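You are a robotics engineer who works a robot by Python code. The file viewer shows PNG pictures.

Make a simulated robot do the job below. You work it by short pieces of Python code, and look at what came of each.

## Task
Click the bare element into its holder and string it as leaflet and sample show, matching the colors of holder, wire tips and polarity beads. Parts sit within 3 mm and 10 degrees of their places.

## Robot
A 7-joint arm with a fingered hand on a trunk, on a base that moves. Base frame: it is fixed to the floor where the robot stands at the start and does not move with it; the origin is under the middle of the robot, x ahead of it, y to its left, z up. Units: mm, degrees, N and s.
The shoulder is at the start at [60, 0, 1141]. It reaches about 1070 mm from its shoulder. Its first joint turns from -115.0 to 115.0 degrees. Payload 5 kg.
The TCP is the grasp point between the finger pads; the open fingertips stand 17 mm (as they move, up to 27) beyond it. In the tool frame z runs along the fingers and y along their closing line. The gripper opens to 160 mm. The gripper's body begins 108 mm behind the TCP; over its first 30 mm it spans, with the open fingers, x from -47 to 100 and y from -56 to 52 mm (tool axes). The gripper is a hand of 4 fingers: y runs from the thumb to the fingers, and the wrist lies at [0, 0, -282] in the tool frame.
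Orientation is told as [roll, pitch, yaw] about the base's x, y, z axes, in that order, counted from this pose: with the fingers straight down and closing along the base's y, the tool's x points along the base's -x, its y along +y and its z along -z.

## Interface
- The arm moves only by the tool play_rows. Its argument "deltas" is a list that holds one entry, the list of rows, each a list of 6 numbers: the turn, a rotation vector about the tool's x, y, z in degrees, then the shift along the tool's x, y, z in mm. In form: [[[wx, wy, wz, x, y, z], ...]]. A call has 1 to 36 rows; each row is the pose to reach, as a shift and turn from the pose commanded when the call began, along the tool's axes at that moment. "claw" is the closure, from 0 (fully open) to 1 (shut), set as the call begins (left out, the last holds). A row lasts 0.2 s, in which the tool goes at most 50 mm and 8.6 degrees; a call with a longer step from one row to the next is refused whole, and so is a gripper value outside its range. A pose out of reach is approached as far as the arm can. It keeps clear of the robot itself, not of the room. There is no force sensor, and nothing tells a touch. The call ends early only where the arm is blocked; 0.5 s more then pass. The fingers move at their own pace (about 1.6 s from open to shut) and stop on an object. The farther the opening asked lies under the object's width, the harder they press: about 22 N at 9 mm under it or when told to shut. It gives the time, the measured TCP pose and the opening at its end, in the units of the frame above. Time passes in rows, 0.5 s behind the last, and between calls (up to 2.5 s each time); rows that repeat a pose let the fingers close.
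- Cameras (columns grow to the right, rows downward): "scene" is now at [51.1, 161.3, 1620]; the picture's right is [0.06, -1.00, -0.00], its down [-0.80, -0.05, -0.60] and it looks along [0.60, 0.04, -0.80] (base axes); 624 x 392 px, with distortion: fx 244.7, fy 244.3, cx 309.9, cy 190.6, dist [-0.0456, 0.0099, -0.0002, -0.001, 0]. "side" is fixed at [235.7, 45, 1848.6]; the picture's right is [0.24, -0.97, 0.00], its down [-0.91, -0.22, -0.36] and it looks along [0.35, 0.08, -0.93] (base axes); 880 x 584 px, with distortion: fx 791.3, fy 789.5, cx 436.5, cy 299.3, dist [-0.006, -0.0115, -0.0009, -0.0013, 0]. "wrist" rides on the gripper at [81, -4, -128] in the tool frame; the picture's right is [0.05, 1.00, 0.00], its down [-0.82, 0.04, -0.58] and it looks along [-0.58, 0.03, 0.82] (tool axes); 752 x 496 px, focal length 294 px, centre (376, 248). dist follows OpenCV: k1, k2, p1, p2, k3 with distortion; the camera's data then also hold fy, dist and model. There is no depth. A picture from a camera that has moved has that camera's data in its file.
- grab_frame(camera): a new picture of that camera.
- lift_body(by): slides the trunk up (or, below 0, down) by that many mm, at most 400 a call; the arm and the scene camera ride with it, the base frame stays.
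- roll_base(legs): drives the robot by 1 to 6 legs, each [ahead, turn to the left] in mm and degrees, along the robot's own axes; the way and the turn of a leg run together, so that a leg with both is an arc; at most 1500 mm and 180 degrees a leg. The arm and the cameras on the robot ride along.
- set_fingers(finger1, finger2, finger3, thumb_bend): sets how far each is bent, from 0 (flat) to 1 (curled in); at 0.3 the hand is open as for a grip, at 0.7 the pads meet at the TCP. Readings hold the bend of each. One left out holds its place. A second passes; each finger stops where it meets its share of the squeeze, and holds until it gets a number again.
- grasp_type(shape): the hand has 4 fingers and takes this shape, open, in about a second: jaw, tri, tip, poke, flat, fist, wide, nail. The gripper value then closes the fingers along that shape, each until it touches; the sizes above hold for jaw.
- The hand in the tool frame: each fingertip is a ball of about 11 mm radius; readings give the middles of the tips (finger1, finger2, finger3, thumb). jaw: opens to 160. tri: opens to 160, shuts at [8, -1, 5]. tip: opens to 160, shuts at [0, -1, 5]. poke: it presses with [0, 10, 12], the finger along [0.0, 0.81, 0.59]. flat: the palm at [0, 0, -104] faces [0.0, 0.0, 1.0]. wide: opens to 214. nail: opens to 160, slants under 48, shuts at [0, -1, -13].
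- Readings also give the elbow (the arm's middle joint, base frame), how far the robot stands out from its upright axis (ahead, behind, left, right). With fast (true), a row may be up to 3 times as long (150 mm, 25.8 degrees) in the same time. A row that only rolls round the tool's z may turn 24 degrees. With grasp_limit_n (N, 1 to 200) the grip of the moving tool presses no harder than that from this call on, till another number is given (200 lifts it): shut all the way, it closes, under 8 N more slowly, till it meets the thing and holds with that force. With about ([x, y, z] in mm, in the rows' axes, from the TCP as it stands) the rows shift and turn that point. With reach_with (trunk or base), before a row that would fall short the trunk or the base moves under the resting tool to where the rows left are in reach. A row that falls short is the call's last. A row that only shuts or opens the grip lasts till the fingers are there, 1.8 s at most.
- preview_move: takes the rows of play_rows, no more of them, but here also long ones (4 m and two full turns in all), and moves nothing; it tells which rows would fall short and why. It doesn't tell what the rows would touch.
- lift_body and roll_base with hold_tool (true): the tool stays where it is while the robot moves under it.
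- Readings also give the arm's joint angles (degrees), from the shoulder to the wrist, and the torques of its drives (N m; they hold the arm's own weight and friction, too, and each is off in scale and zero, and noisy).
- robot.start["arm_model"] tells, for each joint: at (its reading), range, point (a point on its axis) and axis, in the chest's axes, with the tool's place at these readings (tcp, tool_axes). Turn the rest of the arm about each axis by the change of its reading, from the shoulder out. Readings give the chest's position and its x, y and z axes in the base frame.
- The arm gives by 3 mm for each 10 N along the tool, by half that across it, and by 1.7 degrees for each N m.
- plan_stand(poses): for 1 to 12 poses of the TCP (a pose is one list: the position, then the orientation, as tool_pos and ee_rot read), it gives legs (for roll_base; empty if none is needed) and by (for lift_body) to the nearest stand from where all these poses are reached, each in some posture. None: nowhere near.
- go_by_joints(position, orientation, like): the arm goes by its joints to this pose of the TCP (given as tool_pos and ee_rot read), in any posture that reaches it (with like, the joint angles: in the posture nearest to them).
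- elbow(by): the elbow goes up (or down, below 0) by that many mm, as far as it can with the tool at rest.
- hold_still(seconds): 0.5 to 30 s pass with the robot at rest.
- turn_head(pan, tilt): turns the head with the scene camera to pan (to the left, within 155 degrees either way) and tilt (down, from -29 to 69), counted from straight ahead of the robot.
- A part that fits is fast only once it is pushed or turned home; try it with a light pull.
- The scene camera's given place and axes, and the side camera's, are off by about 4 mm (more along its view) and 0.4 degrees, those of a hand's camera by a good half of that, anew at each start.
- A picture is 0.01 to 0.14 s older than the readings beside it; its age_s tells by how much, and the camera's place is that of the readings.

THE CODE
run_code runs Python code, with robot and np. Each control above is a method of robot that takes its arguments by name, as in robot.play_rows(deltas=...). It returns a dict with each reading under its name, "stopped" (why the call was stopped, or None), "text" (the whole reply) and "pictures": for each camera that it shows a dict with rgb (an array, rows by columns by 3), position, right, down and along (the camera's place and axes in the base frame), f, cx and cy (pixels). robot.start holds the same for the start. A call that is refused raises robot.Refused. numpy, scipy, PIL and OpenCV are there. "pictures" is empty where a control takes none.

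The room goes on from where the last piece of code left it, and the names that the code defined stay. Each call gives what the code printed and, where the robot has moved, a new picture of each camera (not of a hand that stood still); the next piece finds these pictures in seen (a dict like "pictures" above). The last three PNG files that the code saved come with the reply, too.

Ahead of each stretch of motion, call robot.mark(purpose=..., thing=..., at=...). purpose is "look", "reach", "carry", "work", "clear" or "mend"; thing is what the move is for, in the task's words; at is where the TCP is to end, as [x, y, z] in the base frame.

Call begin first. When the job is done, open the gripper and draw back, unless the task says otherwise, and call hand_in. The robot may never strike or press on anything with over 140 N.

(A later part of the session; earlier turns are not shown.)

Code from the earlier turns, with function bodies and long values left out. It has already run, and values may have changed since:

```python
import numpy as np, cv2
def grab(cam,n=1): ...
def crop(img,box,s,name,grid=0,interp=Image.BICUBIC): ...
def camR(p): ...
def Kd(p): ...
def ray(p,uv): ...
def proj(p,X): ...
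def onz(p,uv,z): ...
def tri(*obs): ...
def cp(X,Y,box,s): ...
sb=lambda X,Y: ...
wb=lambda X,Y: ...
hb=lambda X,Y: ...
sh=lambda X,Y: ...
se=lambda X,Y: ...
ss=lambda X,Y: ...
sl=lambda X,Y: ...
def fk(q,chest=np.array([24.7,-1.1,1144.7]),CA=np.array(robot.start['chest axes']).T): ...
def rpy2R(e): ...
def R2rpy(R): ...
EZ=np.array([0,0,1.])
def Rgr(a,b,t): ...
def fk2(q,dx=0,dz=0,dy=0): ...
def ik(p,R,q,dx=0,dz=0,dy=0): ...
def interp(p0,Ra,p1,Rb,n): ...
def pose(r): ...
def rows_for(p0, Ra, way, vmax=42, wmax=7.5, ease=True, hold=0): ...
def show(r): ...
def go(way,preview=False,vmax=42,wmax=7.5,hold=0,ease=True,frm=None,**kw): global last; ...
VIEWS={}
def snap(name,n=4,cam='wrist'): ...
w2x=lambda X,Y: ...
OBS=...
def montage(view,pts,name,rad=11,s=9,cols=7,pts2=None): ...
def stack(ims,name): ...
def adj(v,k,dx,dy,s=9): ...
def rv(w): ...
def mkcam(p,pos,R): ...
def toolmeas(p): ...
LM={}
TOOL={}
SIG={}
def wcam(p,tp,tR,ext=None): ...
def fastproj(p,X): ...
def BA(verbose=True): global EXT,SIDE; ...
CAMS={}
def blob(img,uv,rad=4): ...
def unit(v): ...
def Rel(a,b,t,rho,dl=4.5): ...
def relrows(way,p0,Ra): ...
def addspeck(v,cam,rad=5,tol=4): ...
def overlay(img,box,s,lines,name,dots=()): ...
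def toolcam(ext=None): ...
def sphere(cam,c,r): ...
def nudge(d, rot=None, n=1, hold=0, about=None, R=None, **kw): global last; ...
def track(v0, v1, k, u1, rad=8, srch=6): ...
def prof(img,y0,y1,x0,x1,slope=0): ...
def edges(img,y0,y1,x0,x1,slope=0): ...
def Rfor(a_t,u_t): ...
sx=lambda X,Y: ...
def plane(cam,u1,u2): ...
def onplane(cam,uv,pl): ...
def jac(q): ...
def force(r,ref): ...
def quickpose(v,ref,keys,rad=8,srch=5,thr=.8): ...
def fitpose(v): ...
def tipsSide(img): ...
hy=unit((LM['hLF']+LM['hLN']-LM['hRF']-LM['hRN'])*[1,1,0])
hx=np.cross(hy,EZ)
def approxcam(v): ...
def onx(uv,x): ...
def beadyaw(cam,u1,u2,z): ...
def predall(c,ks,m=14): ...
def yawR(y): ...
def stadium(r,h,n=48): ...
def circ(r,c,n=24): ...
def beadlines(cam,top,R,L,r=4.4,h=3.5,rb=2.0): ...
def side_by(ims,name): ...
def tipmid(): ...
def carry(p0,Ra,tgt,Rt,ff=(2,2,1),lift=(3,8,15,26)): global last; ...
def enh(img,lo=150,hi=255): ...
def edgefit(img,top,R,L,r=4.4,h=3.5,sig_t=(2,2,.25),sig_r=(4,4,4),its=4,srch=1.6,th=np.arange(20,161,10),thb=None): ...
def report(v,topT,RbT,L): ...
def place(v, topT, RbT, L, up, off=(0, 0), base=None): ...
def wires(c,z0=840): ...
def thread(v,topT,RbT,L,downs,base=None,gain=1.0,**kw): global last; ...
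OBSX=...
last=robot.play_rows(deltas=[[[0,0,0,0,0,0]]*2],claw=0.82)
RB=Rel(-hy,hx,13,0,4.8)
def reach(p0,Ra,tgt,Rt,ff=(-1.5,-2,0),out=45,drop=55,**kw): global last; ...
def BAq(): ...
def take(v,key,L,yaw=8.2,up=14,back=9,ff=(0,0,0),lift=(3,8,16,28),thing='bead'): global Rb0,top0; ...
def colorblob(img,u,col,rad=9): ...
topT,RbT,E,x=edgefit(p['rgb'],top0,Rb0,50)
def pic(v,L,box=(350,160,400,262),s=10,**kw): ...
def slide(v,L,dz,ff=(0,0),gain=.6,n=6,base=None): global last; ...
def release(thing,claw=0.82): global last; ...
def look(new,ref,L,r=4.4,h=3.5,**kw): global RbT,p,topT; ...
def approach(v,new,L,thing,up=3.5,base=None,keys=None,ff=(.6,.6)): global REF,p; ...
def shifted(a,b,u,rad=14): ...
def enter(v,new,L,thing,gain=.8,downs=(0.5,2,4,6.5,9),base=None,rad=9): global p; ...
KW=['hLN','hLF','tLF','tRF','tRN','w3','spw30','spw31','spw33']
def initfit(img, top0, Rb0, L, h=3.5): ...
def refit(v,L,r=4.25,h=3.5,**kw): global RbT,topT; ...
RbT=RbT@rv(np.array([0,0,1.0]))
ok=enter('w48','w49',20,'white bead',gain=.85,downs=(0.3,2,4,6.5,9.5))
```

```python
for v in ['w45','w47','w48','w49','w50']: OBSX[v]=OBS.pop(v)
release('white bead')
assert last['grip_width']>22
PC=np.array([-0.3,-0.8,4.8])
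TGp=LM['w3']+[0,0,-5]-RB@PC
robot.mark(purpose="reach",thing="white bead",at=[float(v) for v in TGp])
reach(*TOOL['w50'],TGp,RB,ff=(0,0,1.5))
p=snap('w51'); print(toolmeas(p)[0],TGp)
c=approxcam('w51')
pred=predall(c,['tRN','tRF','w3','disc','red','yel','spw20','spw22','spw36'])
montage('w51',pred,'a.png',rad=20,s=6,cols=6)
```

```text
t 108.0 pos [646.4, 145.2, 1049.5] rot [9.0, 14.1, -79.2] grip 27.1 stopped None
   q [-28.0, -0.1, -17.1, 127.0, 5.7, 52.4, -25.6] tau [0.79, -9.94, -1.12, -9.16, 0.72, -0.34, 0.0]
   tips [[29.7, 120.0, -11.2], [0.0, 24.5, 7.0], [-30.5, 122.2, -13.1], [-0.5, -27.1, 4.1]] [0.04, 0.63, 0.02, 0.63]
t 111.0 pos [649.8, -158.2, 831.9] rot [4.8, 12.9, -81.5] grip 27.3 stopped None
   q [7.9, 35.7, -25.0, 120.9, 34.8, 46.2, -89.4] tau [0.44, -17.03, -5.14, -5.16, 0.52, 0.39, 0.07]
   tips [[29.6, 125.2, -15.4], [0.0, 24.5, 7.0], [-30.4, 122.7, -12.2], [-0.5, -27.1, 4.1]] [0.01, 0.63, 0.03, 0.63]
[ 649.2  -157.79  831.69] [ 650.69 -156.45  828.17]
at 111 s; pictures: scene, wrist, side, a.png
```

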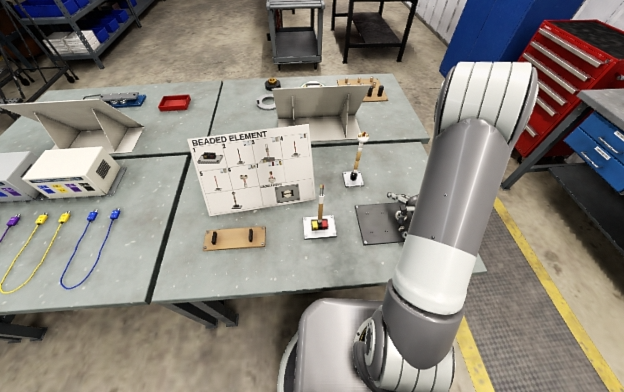

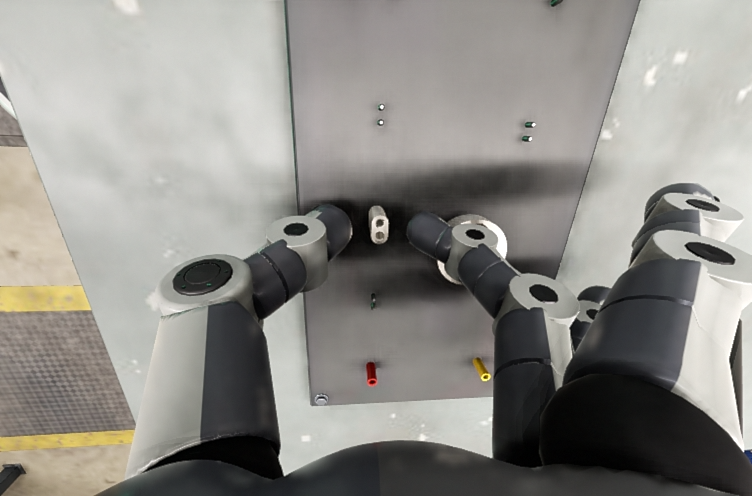

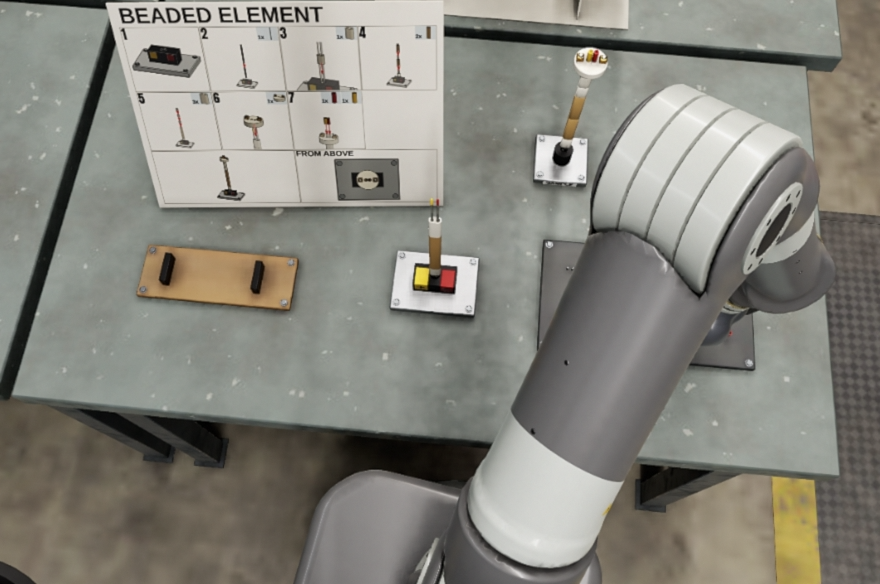

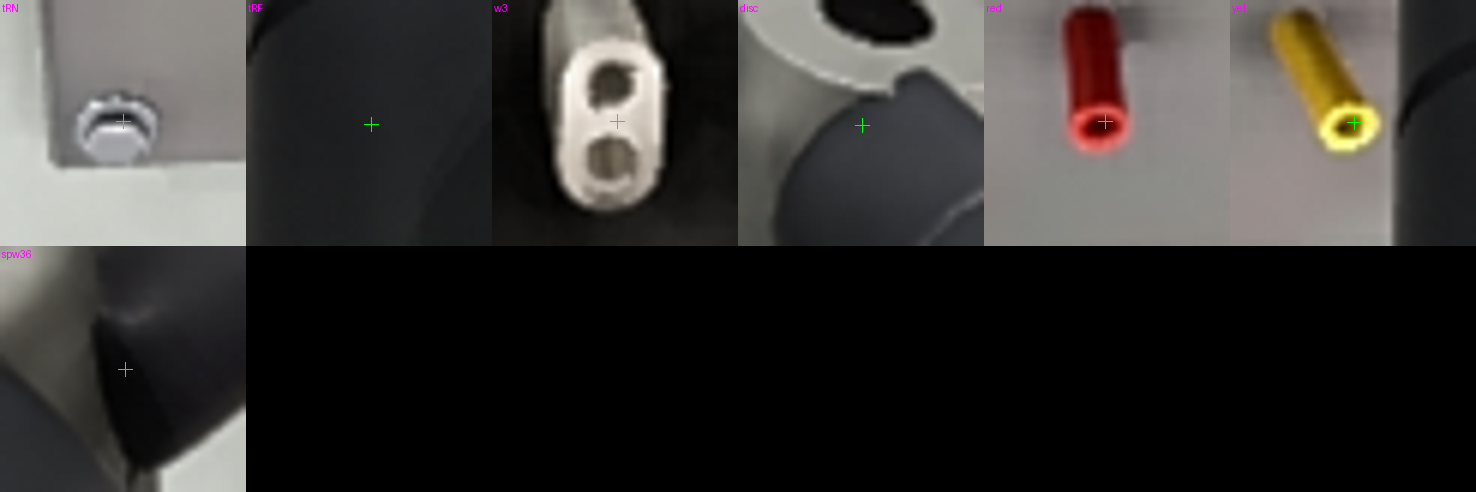

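```python
OBS['w51']={k:tuple(pred[k]) for k in ['tRN','w3','red','yel']}
for k,d in {'tRN':(-6,7),'w3':(-6,3),'red':(-6,6),'yel':(-5,4)}.items(): adj('w51',k,*d,s=6)
def bl(v,u): return blob(VIEWS[v]['rgb'],blob(VIEWS[v]['rgb'],u,3),3)
OBS['w51']['pt2a']=bl('w51',(532,124)); OBS['w51']['pt2b']=bl('w51',(529,138))
OBS['w44']['pt2a']=bl('w44',(511,223)); OBS['w44']['pt2b']=bl('w44',(509,233))
for k in ('pt2a','pt2b'): SIG[k]=.5
BAq(); print(LM['pt2a'],LM['pt2b'])
tp,tR=TOOL['w51']; d=LM['w3']+[0,0,-5]-(tp+tR@PC); print(tp,d)
nudge(d,claw=1.0,grasp_limit_n=6,hold=4)
p=snap('w52'); quickpose('w52','w51',['tRN','red','yel','pt2a','pt2b'],rad=7,thr=.7)
overlay(p['rgb'],(330,190,430,280),8,beadlines(CAMS['w52'],LM['w3'],yawR(8.2),20),'b.png')
assert 3.5<last['grip_width']<10
tgt=take('w52','w3',20,thing='white bead',up=16,back=10,ff=(-1,0,0),lift=(3,8,15,26))
KW=['hLN','hLF','tLF','tRF','tRN','spw30','spw31','spw33']
look('w53','w46',20,r=4.25); refit('w53',20)
```

```text
EXT [ 0.56 -1.4   1.15  0.07 -0.07  0.16] sd [0.58 0.66 0.74 0.07 0.07 0.06] SIDE [-0.4  -0.29  2.53 -0.08  0.01 -0.01] pp [0.   0.02]
w51 dpose [ 0.52  0.24 -0.36  0.05 -0.03  0.01] rms 0.09 {}
s0 {}
[721.77 -91.61 814.38] [722.69 -98.54 814.48]
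[ 649.72 -157.55  831.33] [ 0.93  1.08 -3.13]
t 112.5 pos [649.7, -158.1, 829.6] rot [4.7, 12.8, -81.6] grip 4.7 stopped None
   q [7.9, 36.2, -24.9, 120.5, 34.8, 46.2, -89.2] tau [1.44, -15.69, -4.05, -4.81, 0.81, -0.02, -0.01]
   tips [[30.0, 119.4, -10.5], [0.3, 11.2, 5.6], [-30.0, 117.3, -7.9], [0.3, -15.6, 3.7]] [0.07, 0.7, 0.09, 0.68]
w52 tool [ 650.95 -157.99  829.16] [  4.68  12.84 -81.62] d [ 1.47  0.11  0.29  0.02 -0.01 -0.03] n 4 res {'tRN': 0.0, 'red': 0.1, 'pt2a': 0.2, 'pt2b': 0.0}
t 116.5 pos [651.7, 134.5, 1093.7] rot [4.9, 12.7, -80.3] grip 3.5 stopped None
   q [-28.1, -0.4, -18.1, 119.7, -2.7, 65.4, -25.0] tau [1.34, -10.57, -1.5, -9.1, 0.49, -0.03, 0.03]
   tips [[29.4, 111.7, -3.7], [-0.5, 12.1, 7.2], [-30.0, 109.6, -2.9], [0.3, -15.6, 3.7]] [0.14, 0.69, 0.15, 0.68]
w53 tool [ 651.99  134.72 1092.65] [  4.83  12.74 -80.41] d [-0.33  0.03  0.05  0.02  0.03 -0.  ] n 5 res {'tLF': 0.2, 'tRF': 0.0, 'tRN': 0.1, 'spw30': 0.1, 'spw31': 0.0}
yT off [-0.02  0.07]
w53 tool [ 651.99  134.76 1092.63] [  4.83  12.74 -80.41] d [-0.32  0.07  0.04  0.01  0.03 -0.  ] n 6 res {'tLF': 0.2, 'tRF': 0.0, 'tRN': 0.1, 'spw30': 0.1, 'spw31': 0.0, 'yT': 0.0}
[ 0.16  0.34 -0.01 -0.04  0.57  0.79  0.01]
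bottom-tips: across 2.02 along -9.59 up 13.37  lean deg (hx,hy) [0.4 0.2] yaw 10.2
bores moved 0.0 0.75
[ 0.16 -0.39 -0.   -0.08  0.54  0.81  0.01]
bottom-tips: across 2.04 along -9.59 up 13.37  lean deg (hx,hy) [0.4 0.2] yaw 10.2
at 117 s; pictures: scene, wrist, side, b.png, a.png
```

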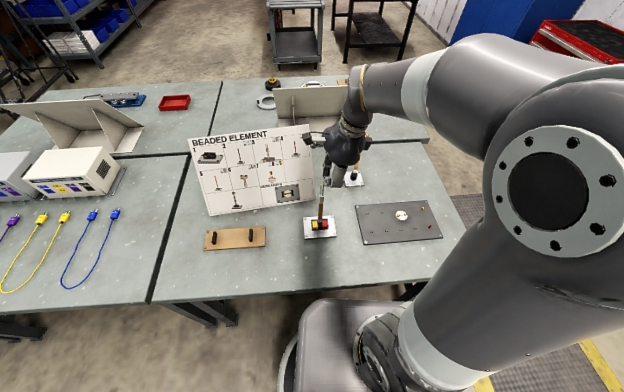

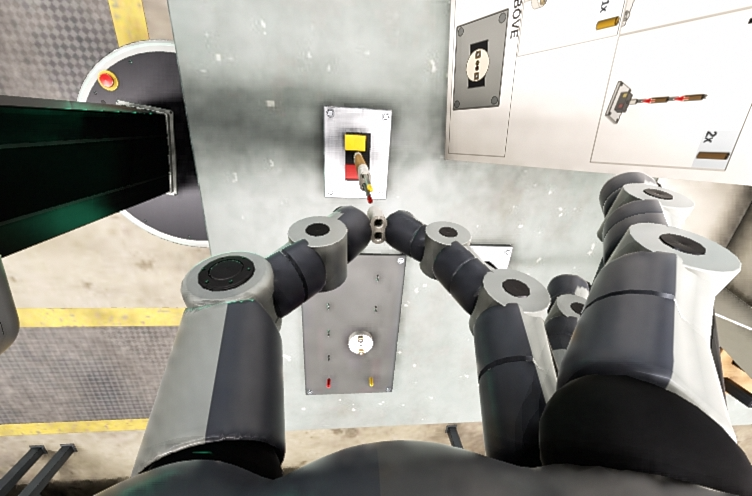

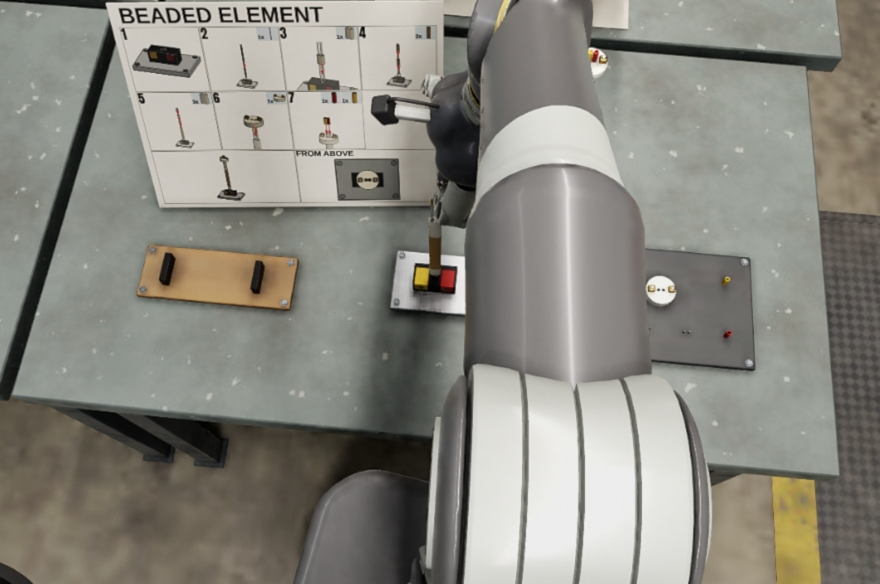

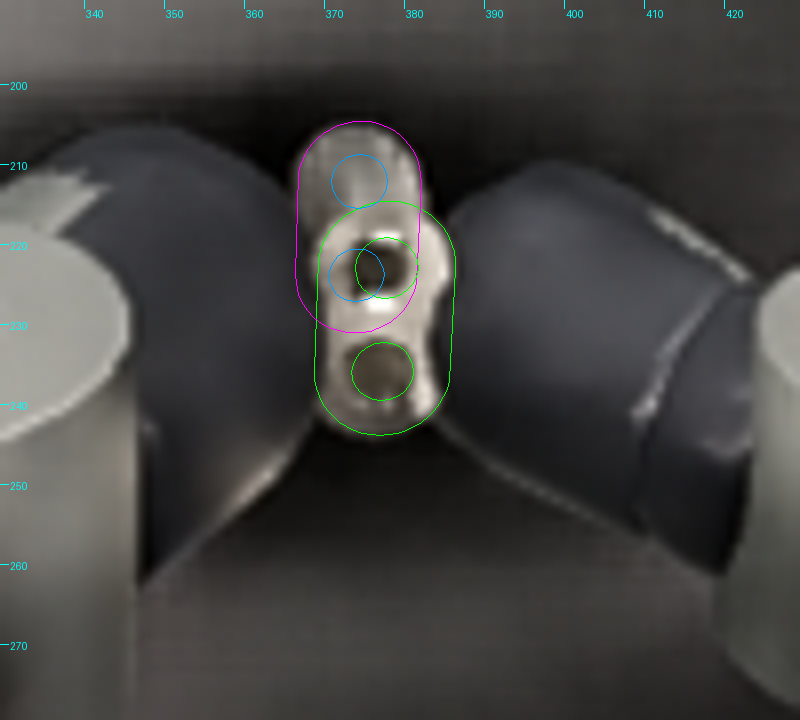

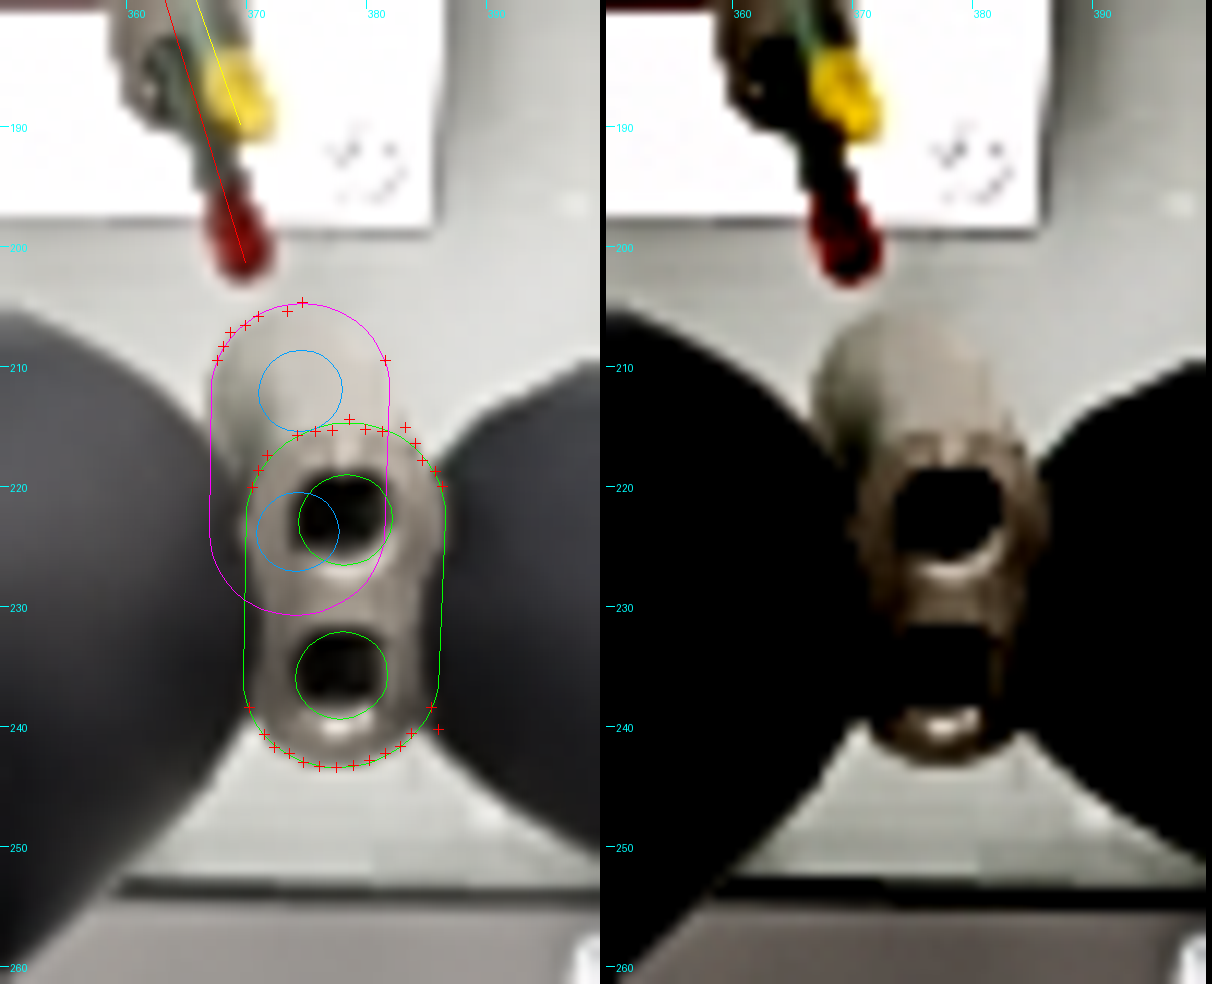

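```python
approach('w53','w54',20,'white bead',up=4.5,ff=(.3,.3)); pic('w54',20,r=4.25)
```

```text
t 117.8 pos [648.5, 144.9, 1086.9] rot [5.3, 13.0, -80.8] grip 3.5 stopped None
   q [-28.7, -0.5, -17.3, 121.0, -1.3, 63.0, -23.1] tau [0.44, -10.2, -1.27, -9.14, 0.69, -0.3, -0.03]
   tips [[29.4, 111.7, -3.7], [-0.5, 12.1, 7.2], [-30.3, 111.0, -4.1], [0.3, -15.6, 3.7]] [0.14, 0.69, 0.15, 0.68]
w54 tool [ 648.71  145.45 1085.82] [  5.37  13.12 -80.76] d [ 0.85  0.11 -0.19  0.07 -0.05  0.05] n 5 res {'tLF': 0.5, 'tRF': 0.2, 'tRN': 0.3, 'spw30': 0.1, 'spw31': 0.1}
bottom-tips: across 0.54 along 1.61 up 6.57  lean deg (hx,hy) [-0.1 -0.2] yaw 9.7
at 118 s; pictures: scene, wrist, side, a.png
```

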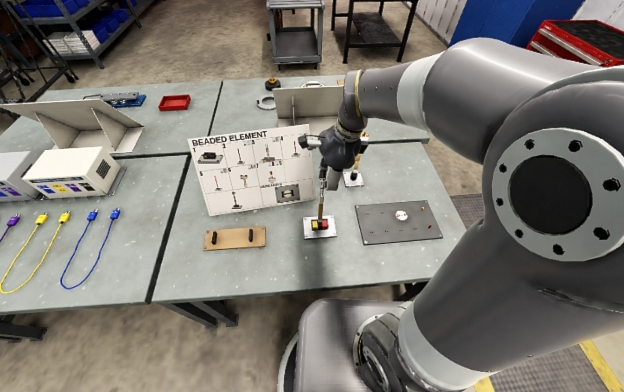

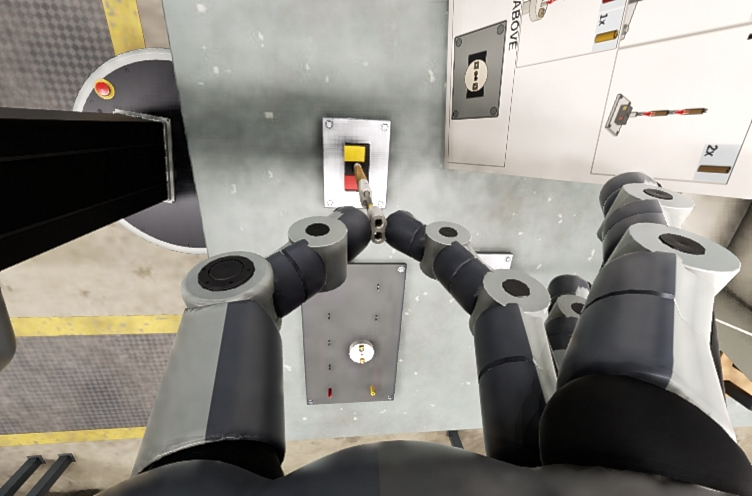

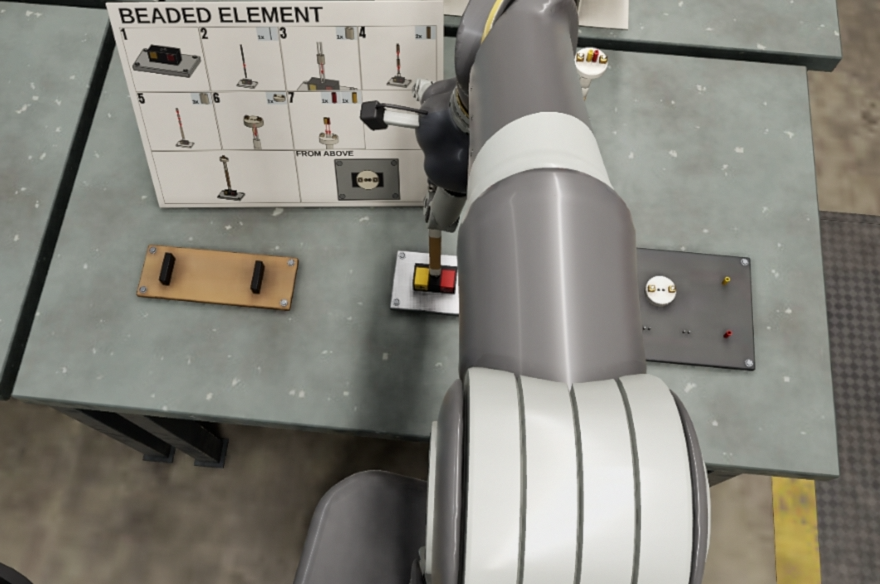

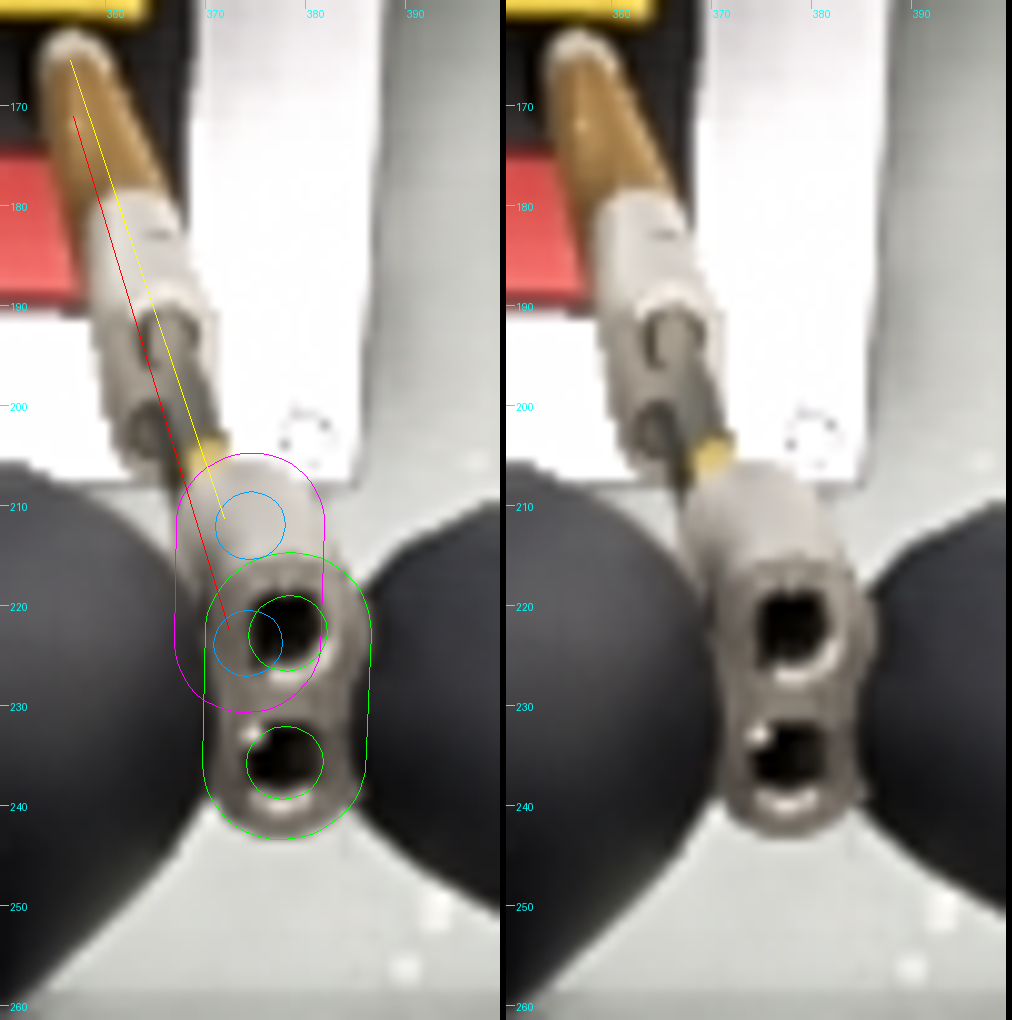

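```python
for k,u in {'yp1':(344.6,135.3),'yp2':(365.2,136.2)}.items():
    print(k,u); OBS['w53'][k]=u; LM[k]=onz(CAMS['w53'],u,836.5)
for k,u in {'lf1':(470,44),'lf2':(480,82),'hc1':(324.3,106.5),'hc2':(391,109.5)}.items(): pass
montage('w53',{k:OBS['w53'][k] for k in ('yp1','yp2')},'b.png')
KW=KW+['yp1','yp2']
quickpose('w54','w53',KW,rad=5,srch=4,thr=.7); report('w54',topT,RbT,20)
nudge(-0.4*hx-1.3*hy-4*EZ,n=2); REF=last
p=snap('w55'); quickpose('w55','w53',KW,rad=5,srch=4,thr=.7); report('w55',topT,RbT,20); pic('w55',20,r=4.25)
```

```text
yp1 (344.6, 135.3)
yp2 (365.2, 136.2)
w54 tool [ 648.76  145.14 1085.86] [  5.37  13.14 -80.77] d [ 0.9  -0.19 -0.14  0.09 -0.04  0.04] n 7 res {'tLF': 0.5, 'tRF': 0.3, 'tRN': 0.2, 'spw30': 0.1, 'spw31': 0.1, 'yp1': 0.4, 'yp2': 0.3}
bottom-tips: across 0.54 along 1.30 up 6.62  lean deg (hx,hy) [-0.1 -0.2] yaw 9.7
t 118.5 pos [648.6, 144.1, 1082.8] rot [5.3, 13.1, -80.8] grip 3.5 stopped None
   q [-28.6, -0.3, -17.4, 121.5, -0.9, 62.3, -23.3] tau [1.1, -10.03, -1.49, -9.62, 0.64, -0.25, 0.09]
   tips [[29.4, 111.7, -3.7], [-0.5, 12.1, 7.2], [-30.3, 111.0, -4.1], [0.3, -15.6, 3.7]] [0.14, 0.69, 0.15, 0.68]
w55 tool [ 648.03  144.19 1081.97] [  5.28  13.15 -80.79] d [-0.27 -0.32 -0.08 -0.    0.02  0.  ] n 7 res {'tLF': 0.3, 'tRF': 0.1, 'tRN': 0.1, 'spw30': 0.1, 'spw31': 0.1, 'yp1': 0.2, 'yp2': 0.3}
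bottom-tips: across -0.36 along 0.47 up 2.73  lean deg (hx,hy) [-0.  -0.2] yaw 9.7
at 119 s; pictures: scene, wrist, side, b.png, a.png
```

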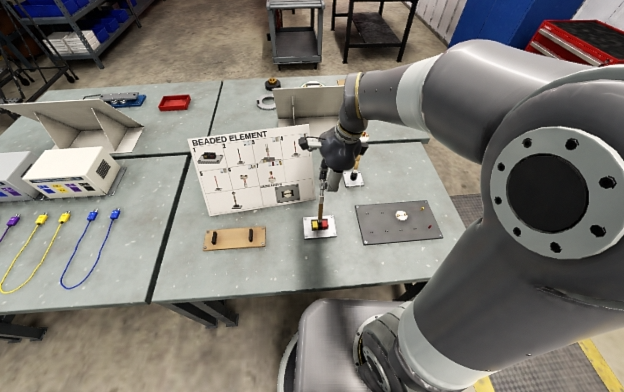

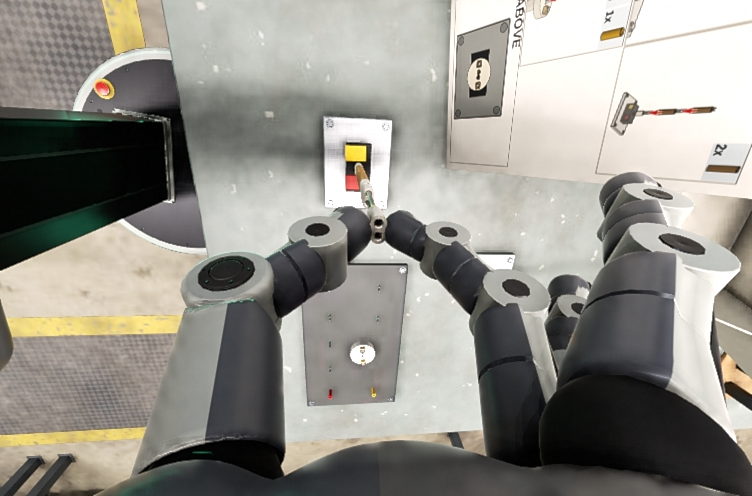

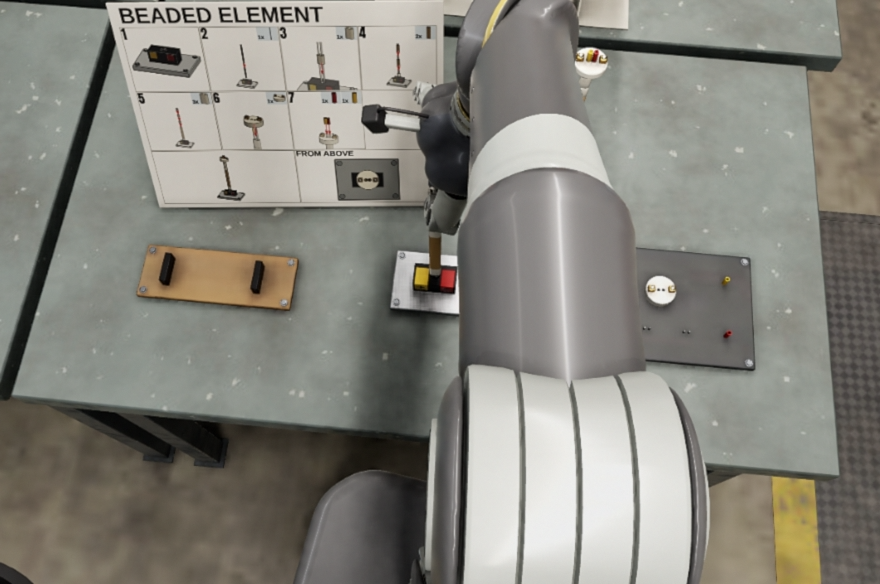

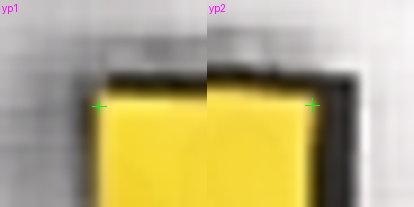

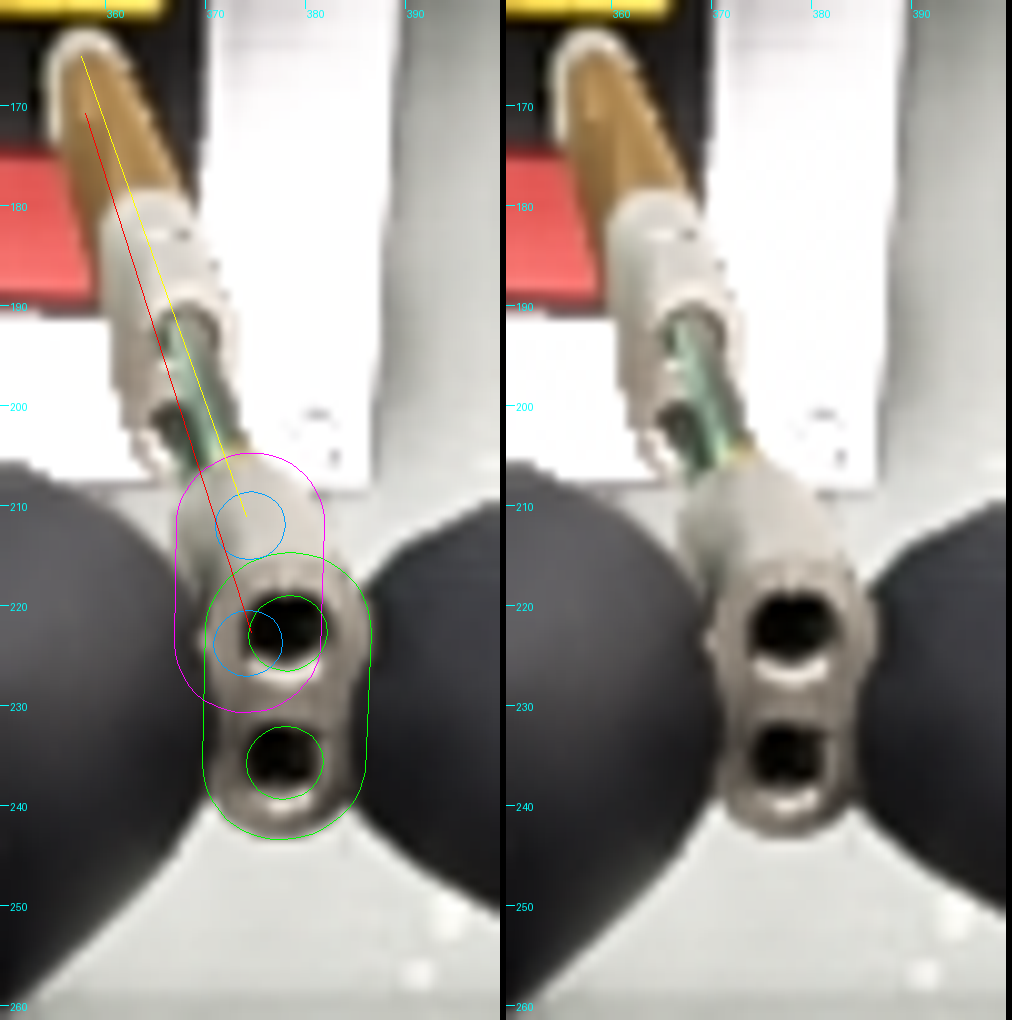

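```python
ok=enter('w55','w56',20,'white bead',gain=.6,downs=(0.5,2,4,6.5,9.5))
if ok:
    slide('w56',20,22,ff=(-.2,0),n=4)
    p=snap('w57'); quickpose('w57','w56',KW,rad=5,srch=4,thr=.7); report('w57',topT,RbT,20); pic('w57',20,r=4.25,box=(350,180,400,275))
else: pic('w56',20,r=4.25)
```

```text
t 120.1 pos [647.7, 144.8, 1073.0] rot [5.4, 13.0, -80.7] grip 3.5 stopped None
   q [-28.5, 0.2, -17.4, 122.4, 0.0, 60.7, -23.5] tau [1.22, -10.43, -1.63, -8.51, 0.64, 0.05, 0.03]
   tips [[29.4, 111.7, -3.7], [-0.5, 12.1, 7.2], [-30.3, 111.0, -4.1], [0.3, -15.6, 3.7]] [0.14, 0.69, 0.15, 0.68]
F [ 1.67  0.43 -0.03]
w56 tool [ 647.23  143.88 1072.84] [  5.35  13.12 -80.77] d [-0.65 -0.71 -0.27  0.04  0.05  0.01] n 7 res {'tLF': 0.5, 'tRF': 0.3, 'tRN': 0.1, 'spw30': 0.2, 'spw31': 0.1, 'yp1': 0.2, 'yp2': 0.4}
bottom-tips: across -1.17 along 0.27 up -6.40  lean deg (hx,hy) [-0.1 -0.2] yaw 9.7
shift in pinch px [0.  0.5] 0.8967700004577637
t 121.1 pos [648.7, 145.7, 1050.7] rot [5.4, 13.1, -80.8] grip 3.5 stopped None
   q [-28.2, 2.1, -17.3, 124.0, 2.8, 57.0, -24.2] tau [0.72, -10.31, -0.97, -8.56, 0.69, -0.04, 0.05]
   tips [[29.4, 111.7, -3.7], [-0.5, 12.1, 7.2], [-30.3, 111.0, -4.1], [0.3, -15.6, 3.7]] [0.14, 0.69, 0.15, 0.68]
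F [ 1.18 -0.36  0.6 ]
w57 tool [ 647.63  144.08 1050.3 ] [  5.31  13.21 -80.8 ] d [-0.39 -0.66  0.61  0.09  0.07  0.05] n 7 res {'tLF': 0.6, 'tRF': 0.2, 'tRN': 0.3, 'spw30': 0.4, 'spw31': 0.2, 'yp1': 0.4, 'yp2': 0.6}
bottom-tips: across -0.76 along 0.44 up -28.93  lean deg (hx,hy) [-0.1 -0.3] yaw 9.7
at 121 s; pictures: scene, wrist, side, a.png
```

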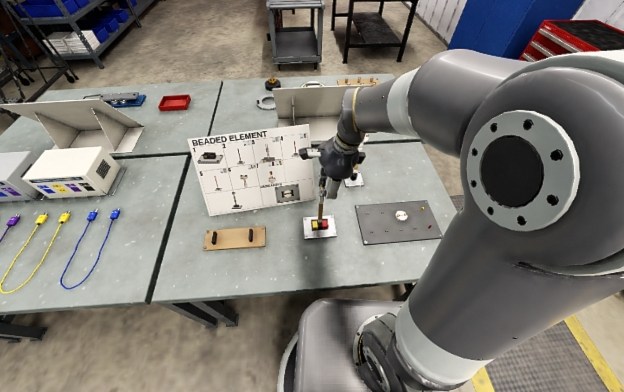

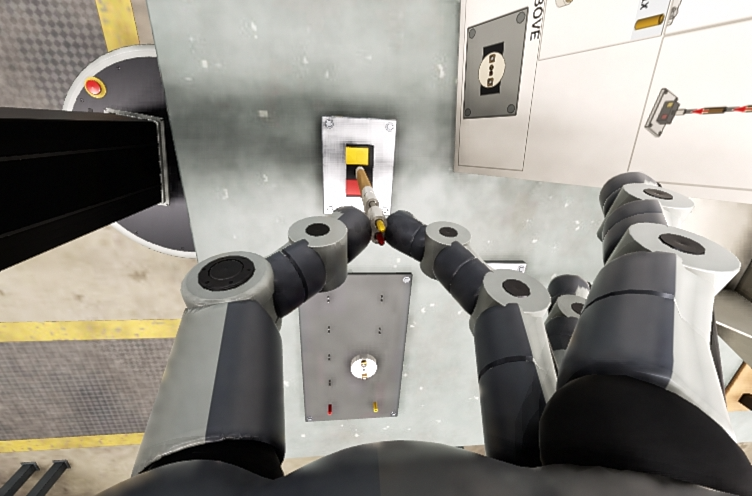

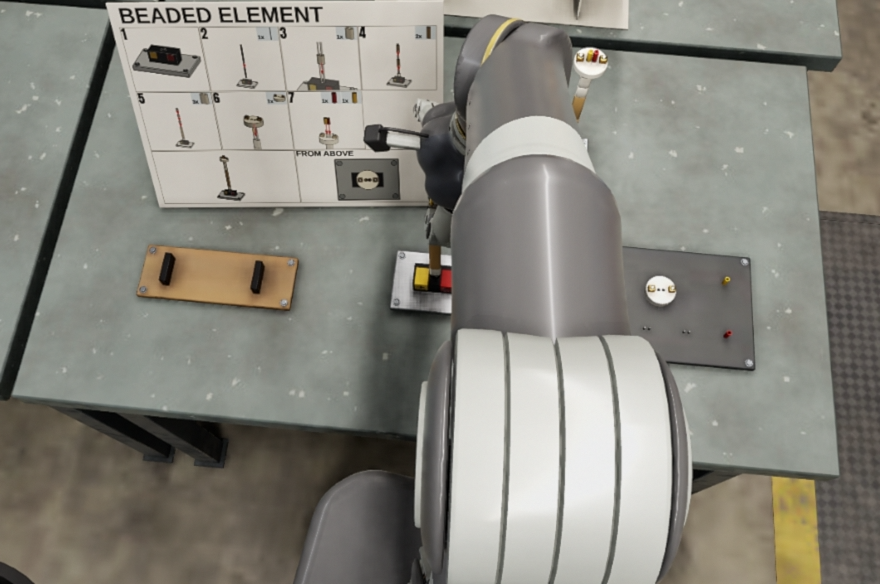

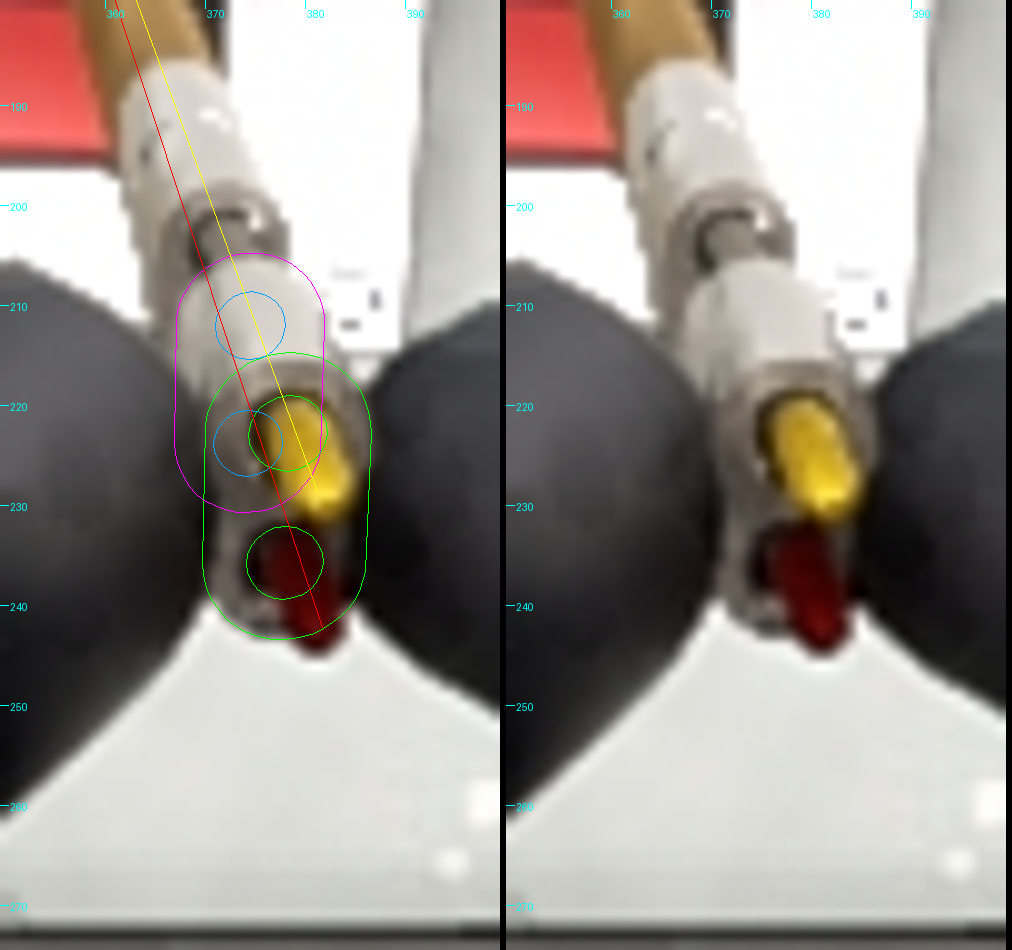

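```python
for v in ['w52','w54','w55','w56','w57']: OBSX[v]=OBS.pop(v)
release('white bead',claw=0.655)
assert last['grip_width']>22
p=snap('w58'); overlay(p['rgb'],(320,130,430,275),6,[],'c.png')
RD=Rel(-hy,hx,10,0,0.0); PCD=np.array([-0.3,-0.3,5.3])
TGp=np.array([LM['disc'][0],LM['disc'][1],820.0])-RD@PCD
robot.mark(purpose="reach",thing="terminal disc",at=[float(v) for v in TGp])
reach(*TOOL['w57'],TGp,RD,ff=(0.5,0.5,3))
p=snap('w59'); print(toolmeas(p)[0],TGp)
c=approxcam('w59')
pred=predall(c,['tRN','tRF','disc','red','yel','pt2a','pt2b','spw20','spw22','spw36'])
montage('w59',pred,'a.png',rad=20,s=6,cols=6)
overlay(p['rgb'],(295,170,465,295),8,[(fastproj(c,circ(21,LM['disc'],60)),(0,255,0)),(fastproj(c,circ(21,LM['disc']-[0,0,11],60)),(255,0,255))],'b.png')
```

```text
t 122.8 pos [648.6, 143.3, 1049.9] rot [5.4, 13.1, -80.7] grip 54.2 stopped None
   q [-28.1, 2.2, -17.3, 124.0, 2.9, 56.9, -24.4] tau [0.36, -10.33, -1.02, -9.42, 0.7, -0.16, 0.02]
   tips [[30.1, 117.1, -8.0], [-0.3, 38.0, 6.2], [-29.9, 124.5, -15.2], [0.1, -40.6, 4.0]] [0.07, 0.56, 0.02, 0.57]
t 126.1 pos [709.7, -167.0, 829.8] rot [0.0, 9.8, -81.7] grip 54.2 stopped None
   q [4.8, 41.3, -24.1, 108.1, 22.3, 51.4, -74.3] tau [0.64, -18.64, -5.1, -6.48, 0.38, 0.18, 0.08]
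   tips [[29.6, 123.4, -14.6], [-0.3, 38.0, 6.2], [-29.9, 124.5, -15.2], [0.1, -40.6, 4.0]] [0.02, 0.56, 0.02, 0.57]
[ 709.92 -166.63  829.15] [ 708.72 -165.78  825.27]
at 126 s; pictures: scene, wrist, side, c.png, a.png, b.png
```

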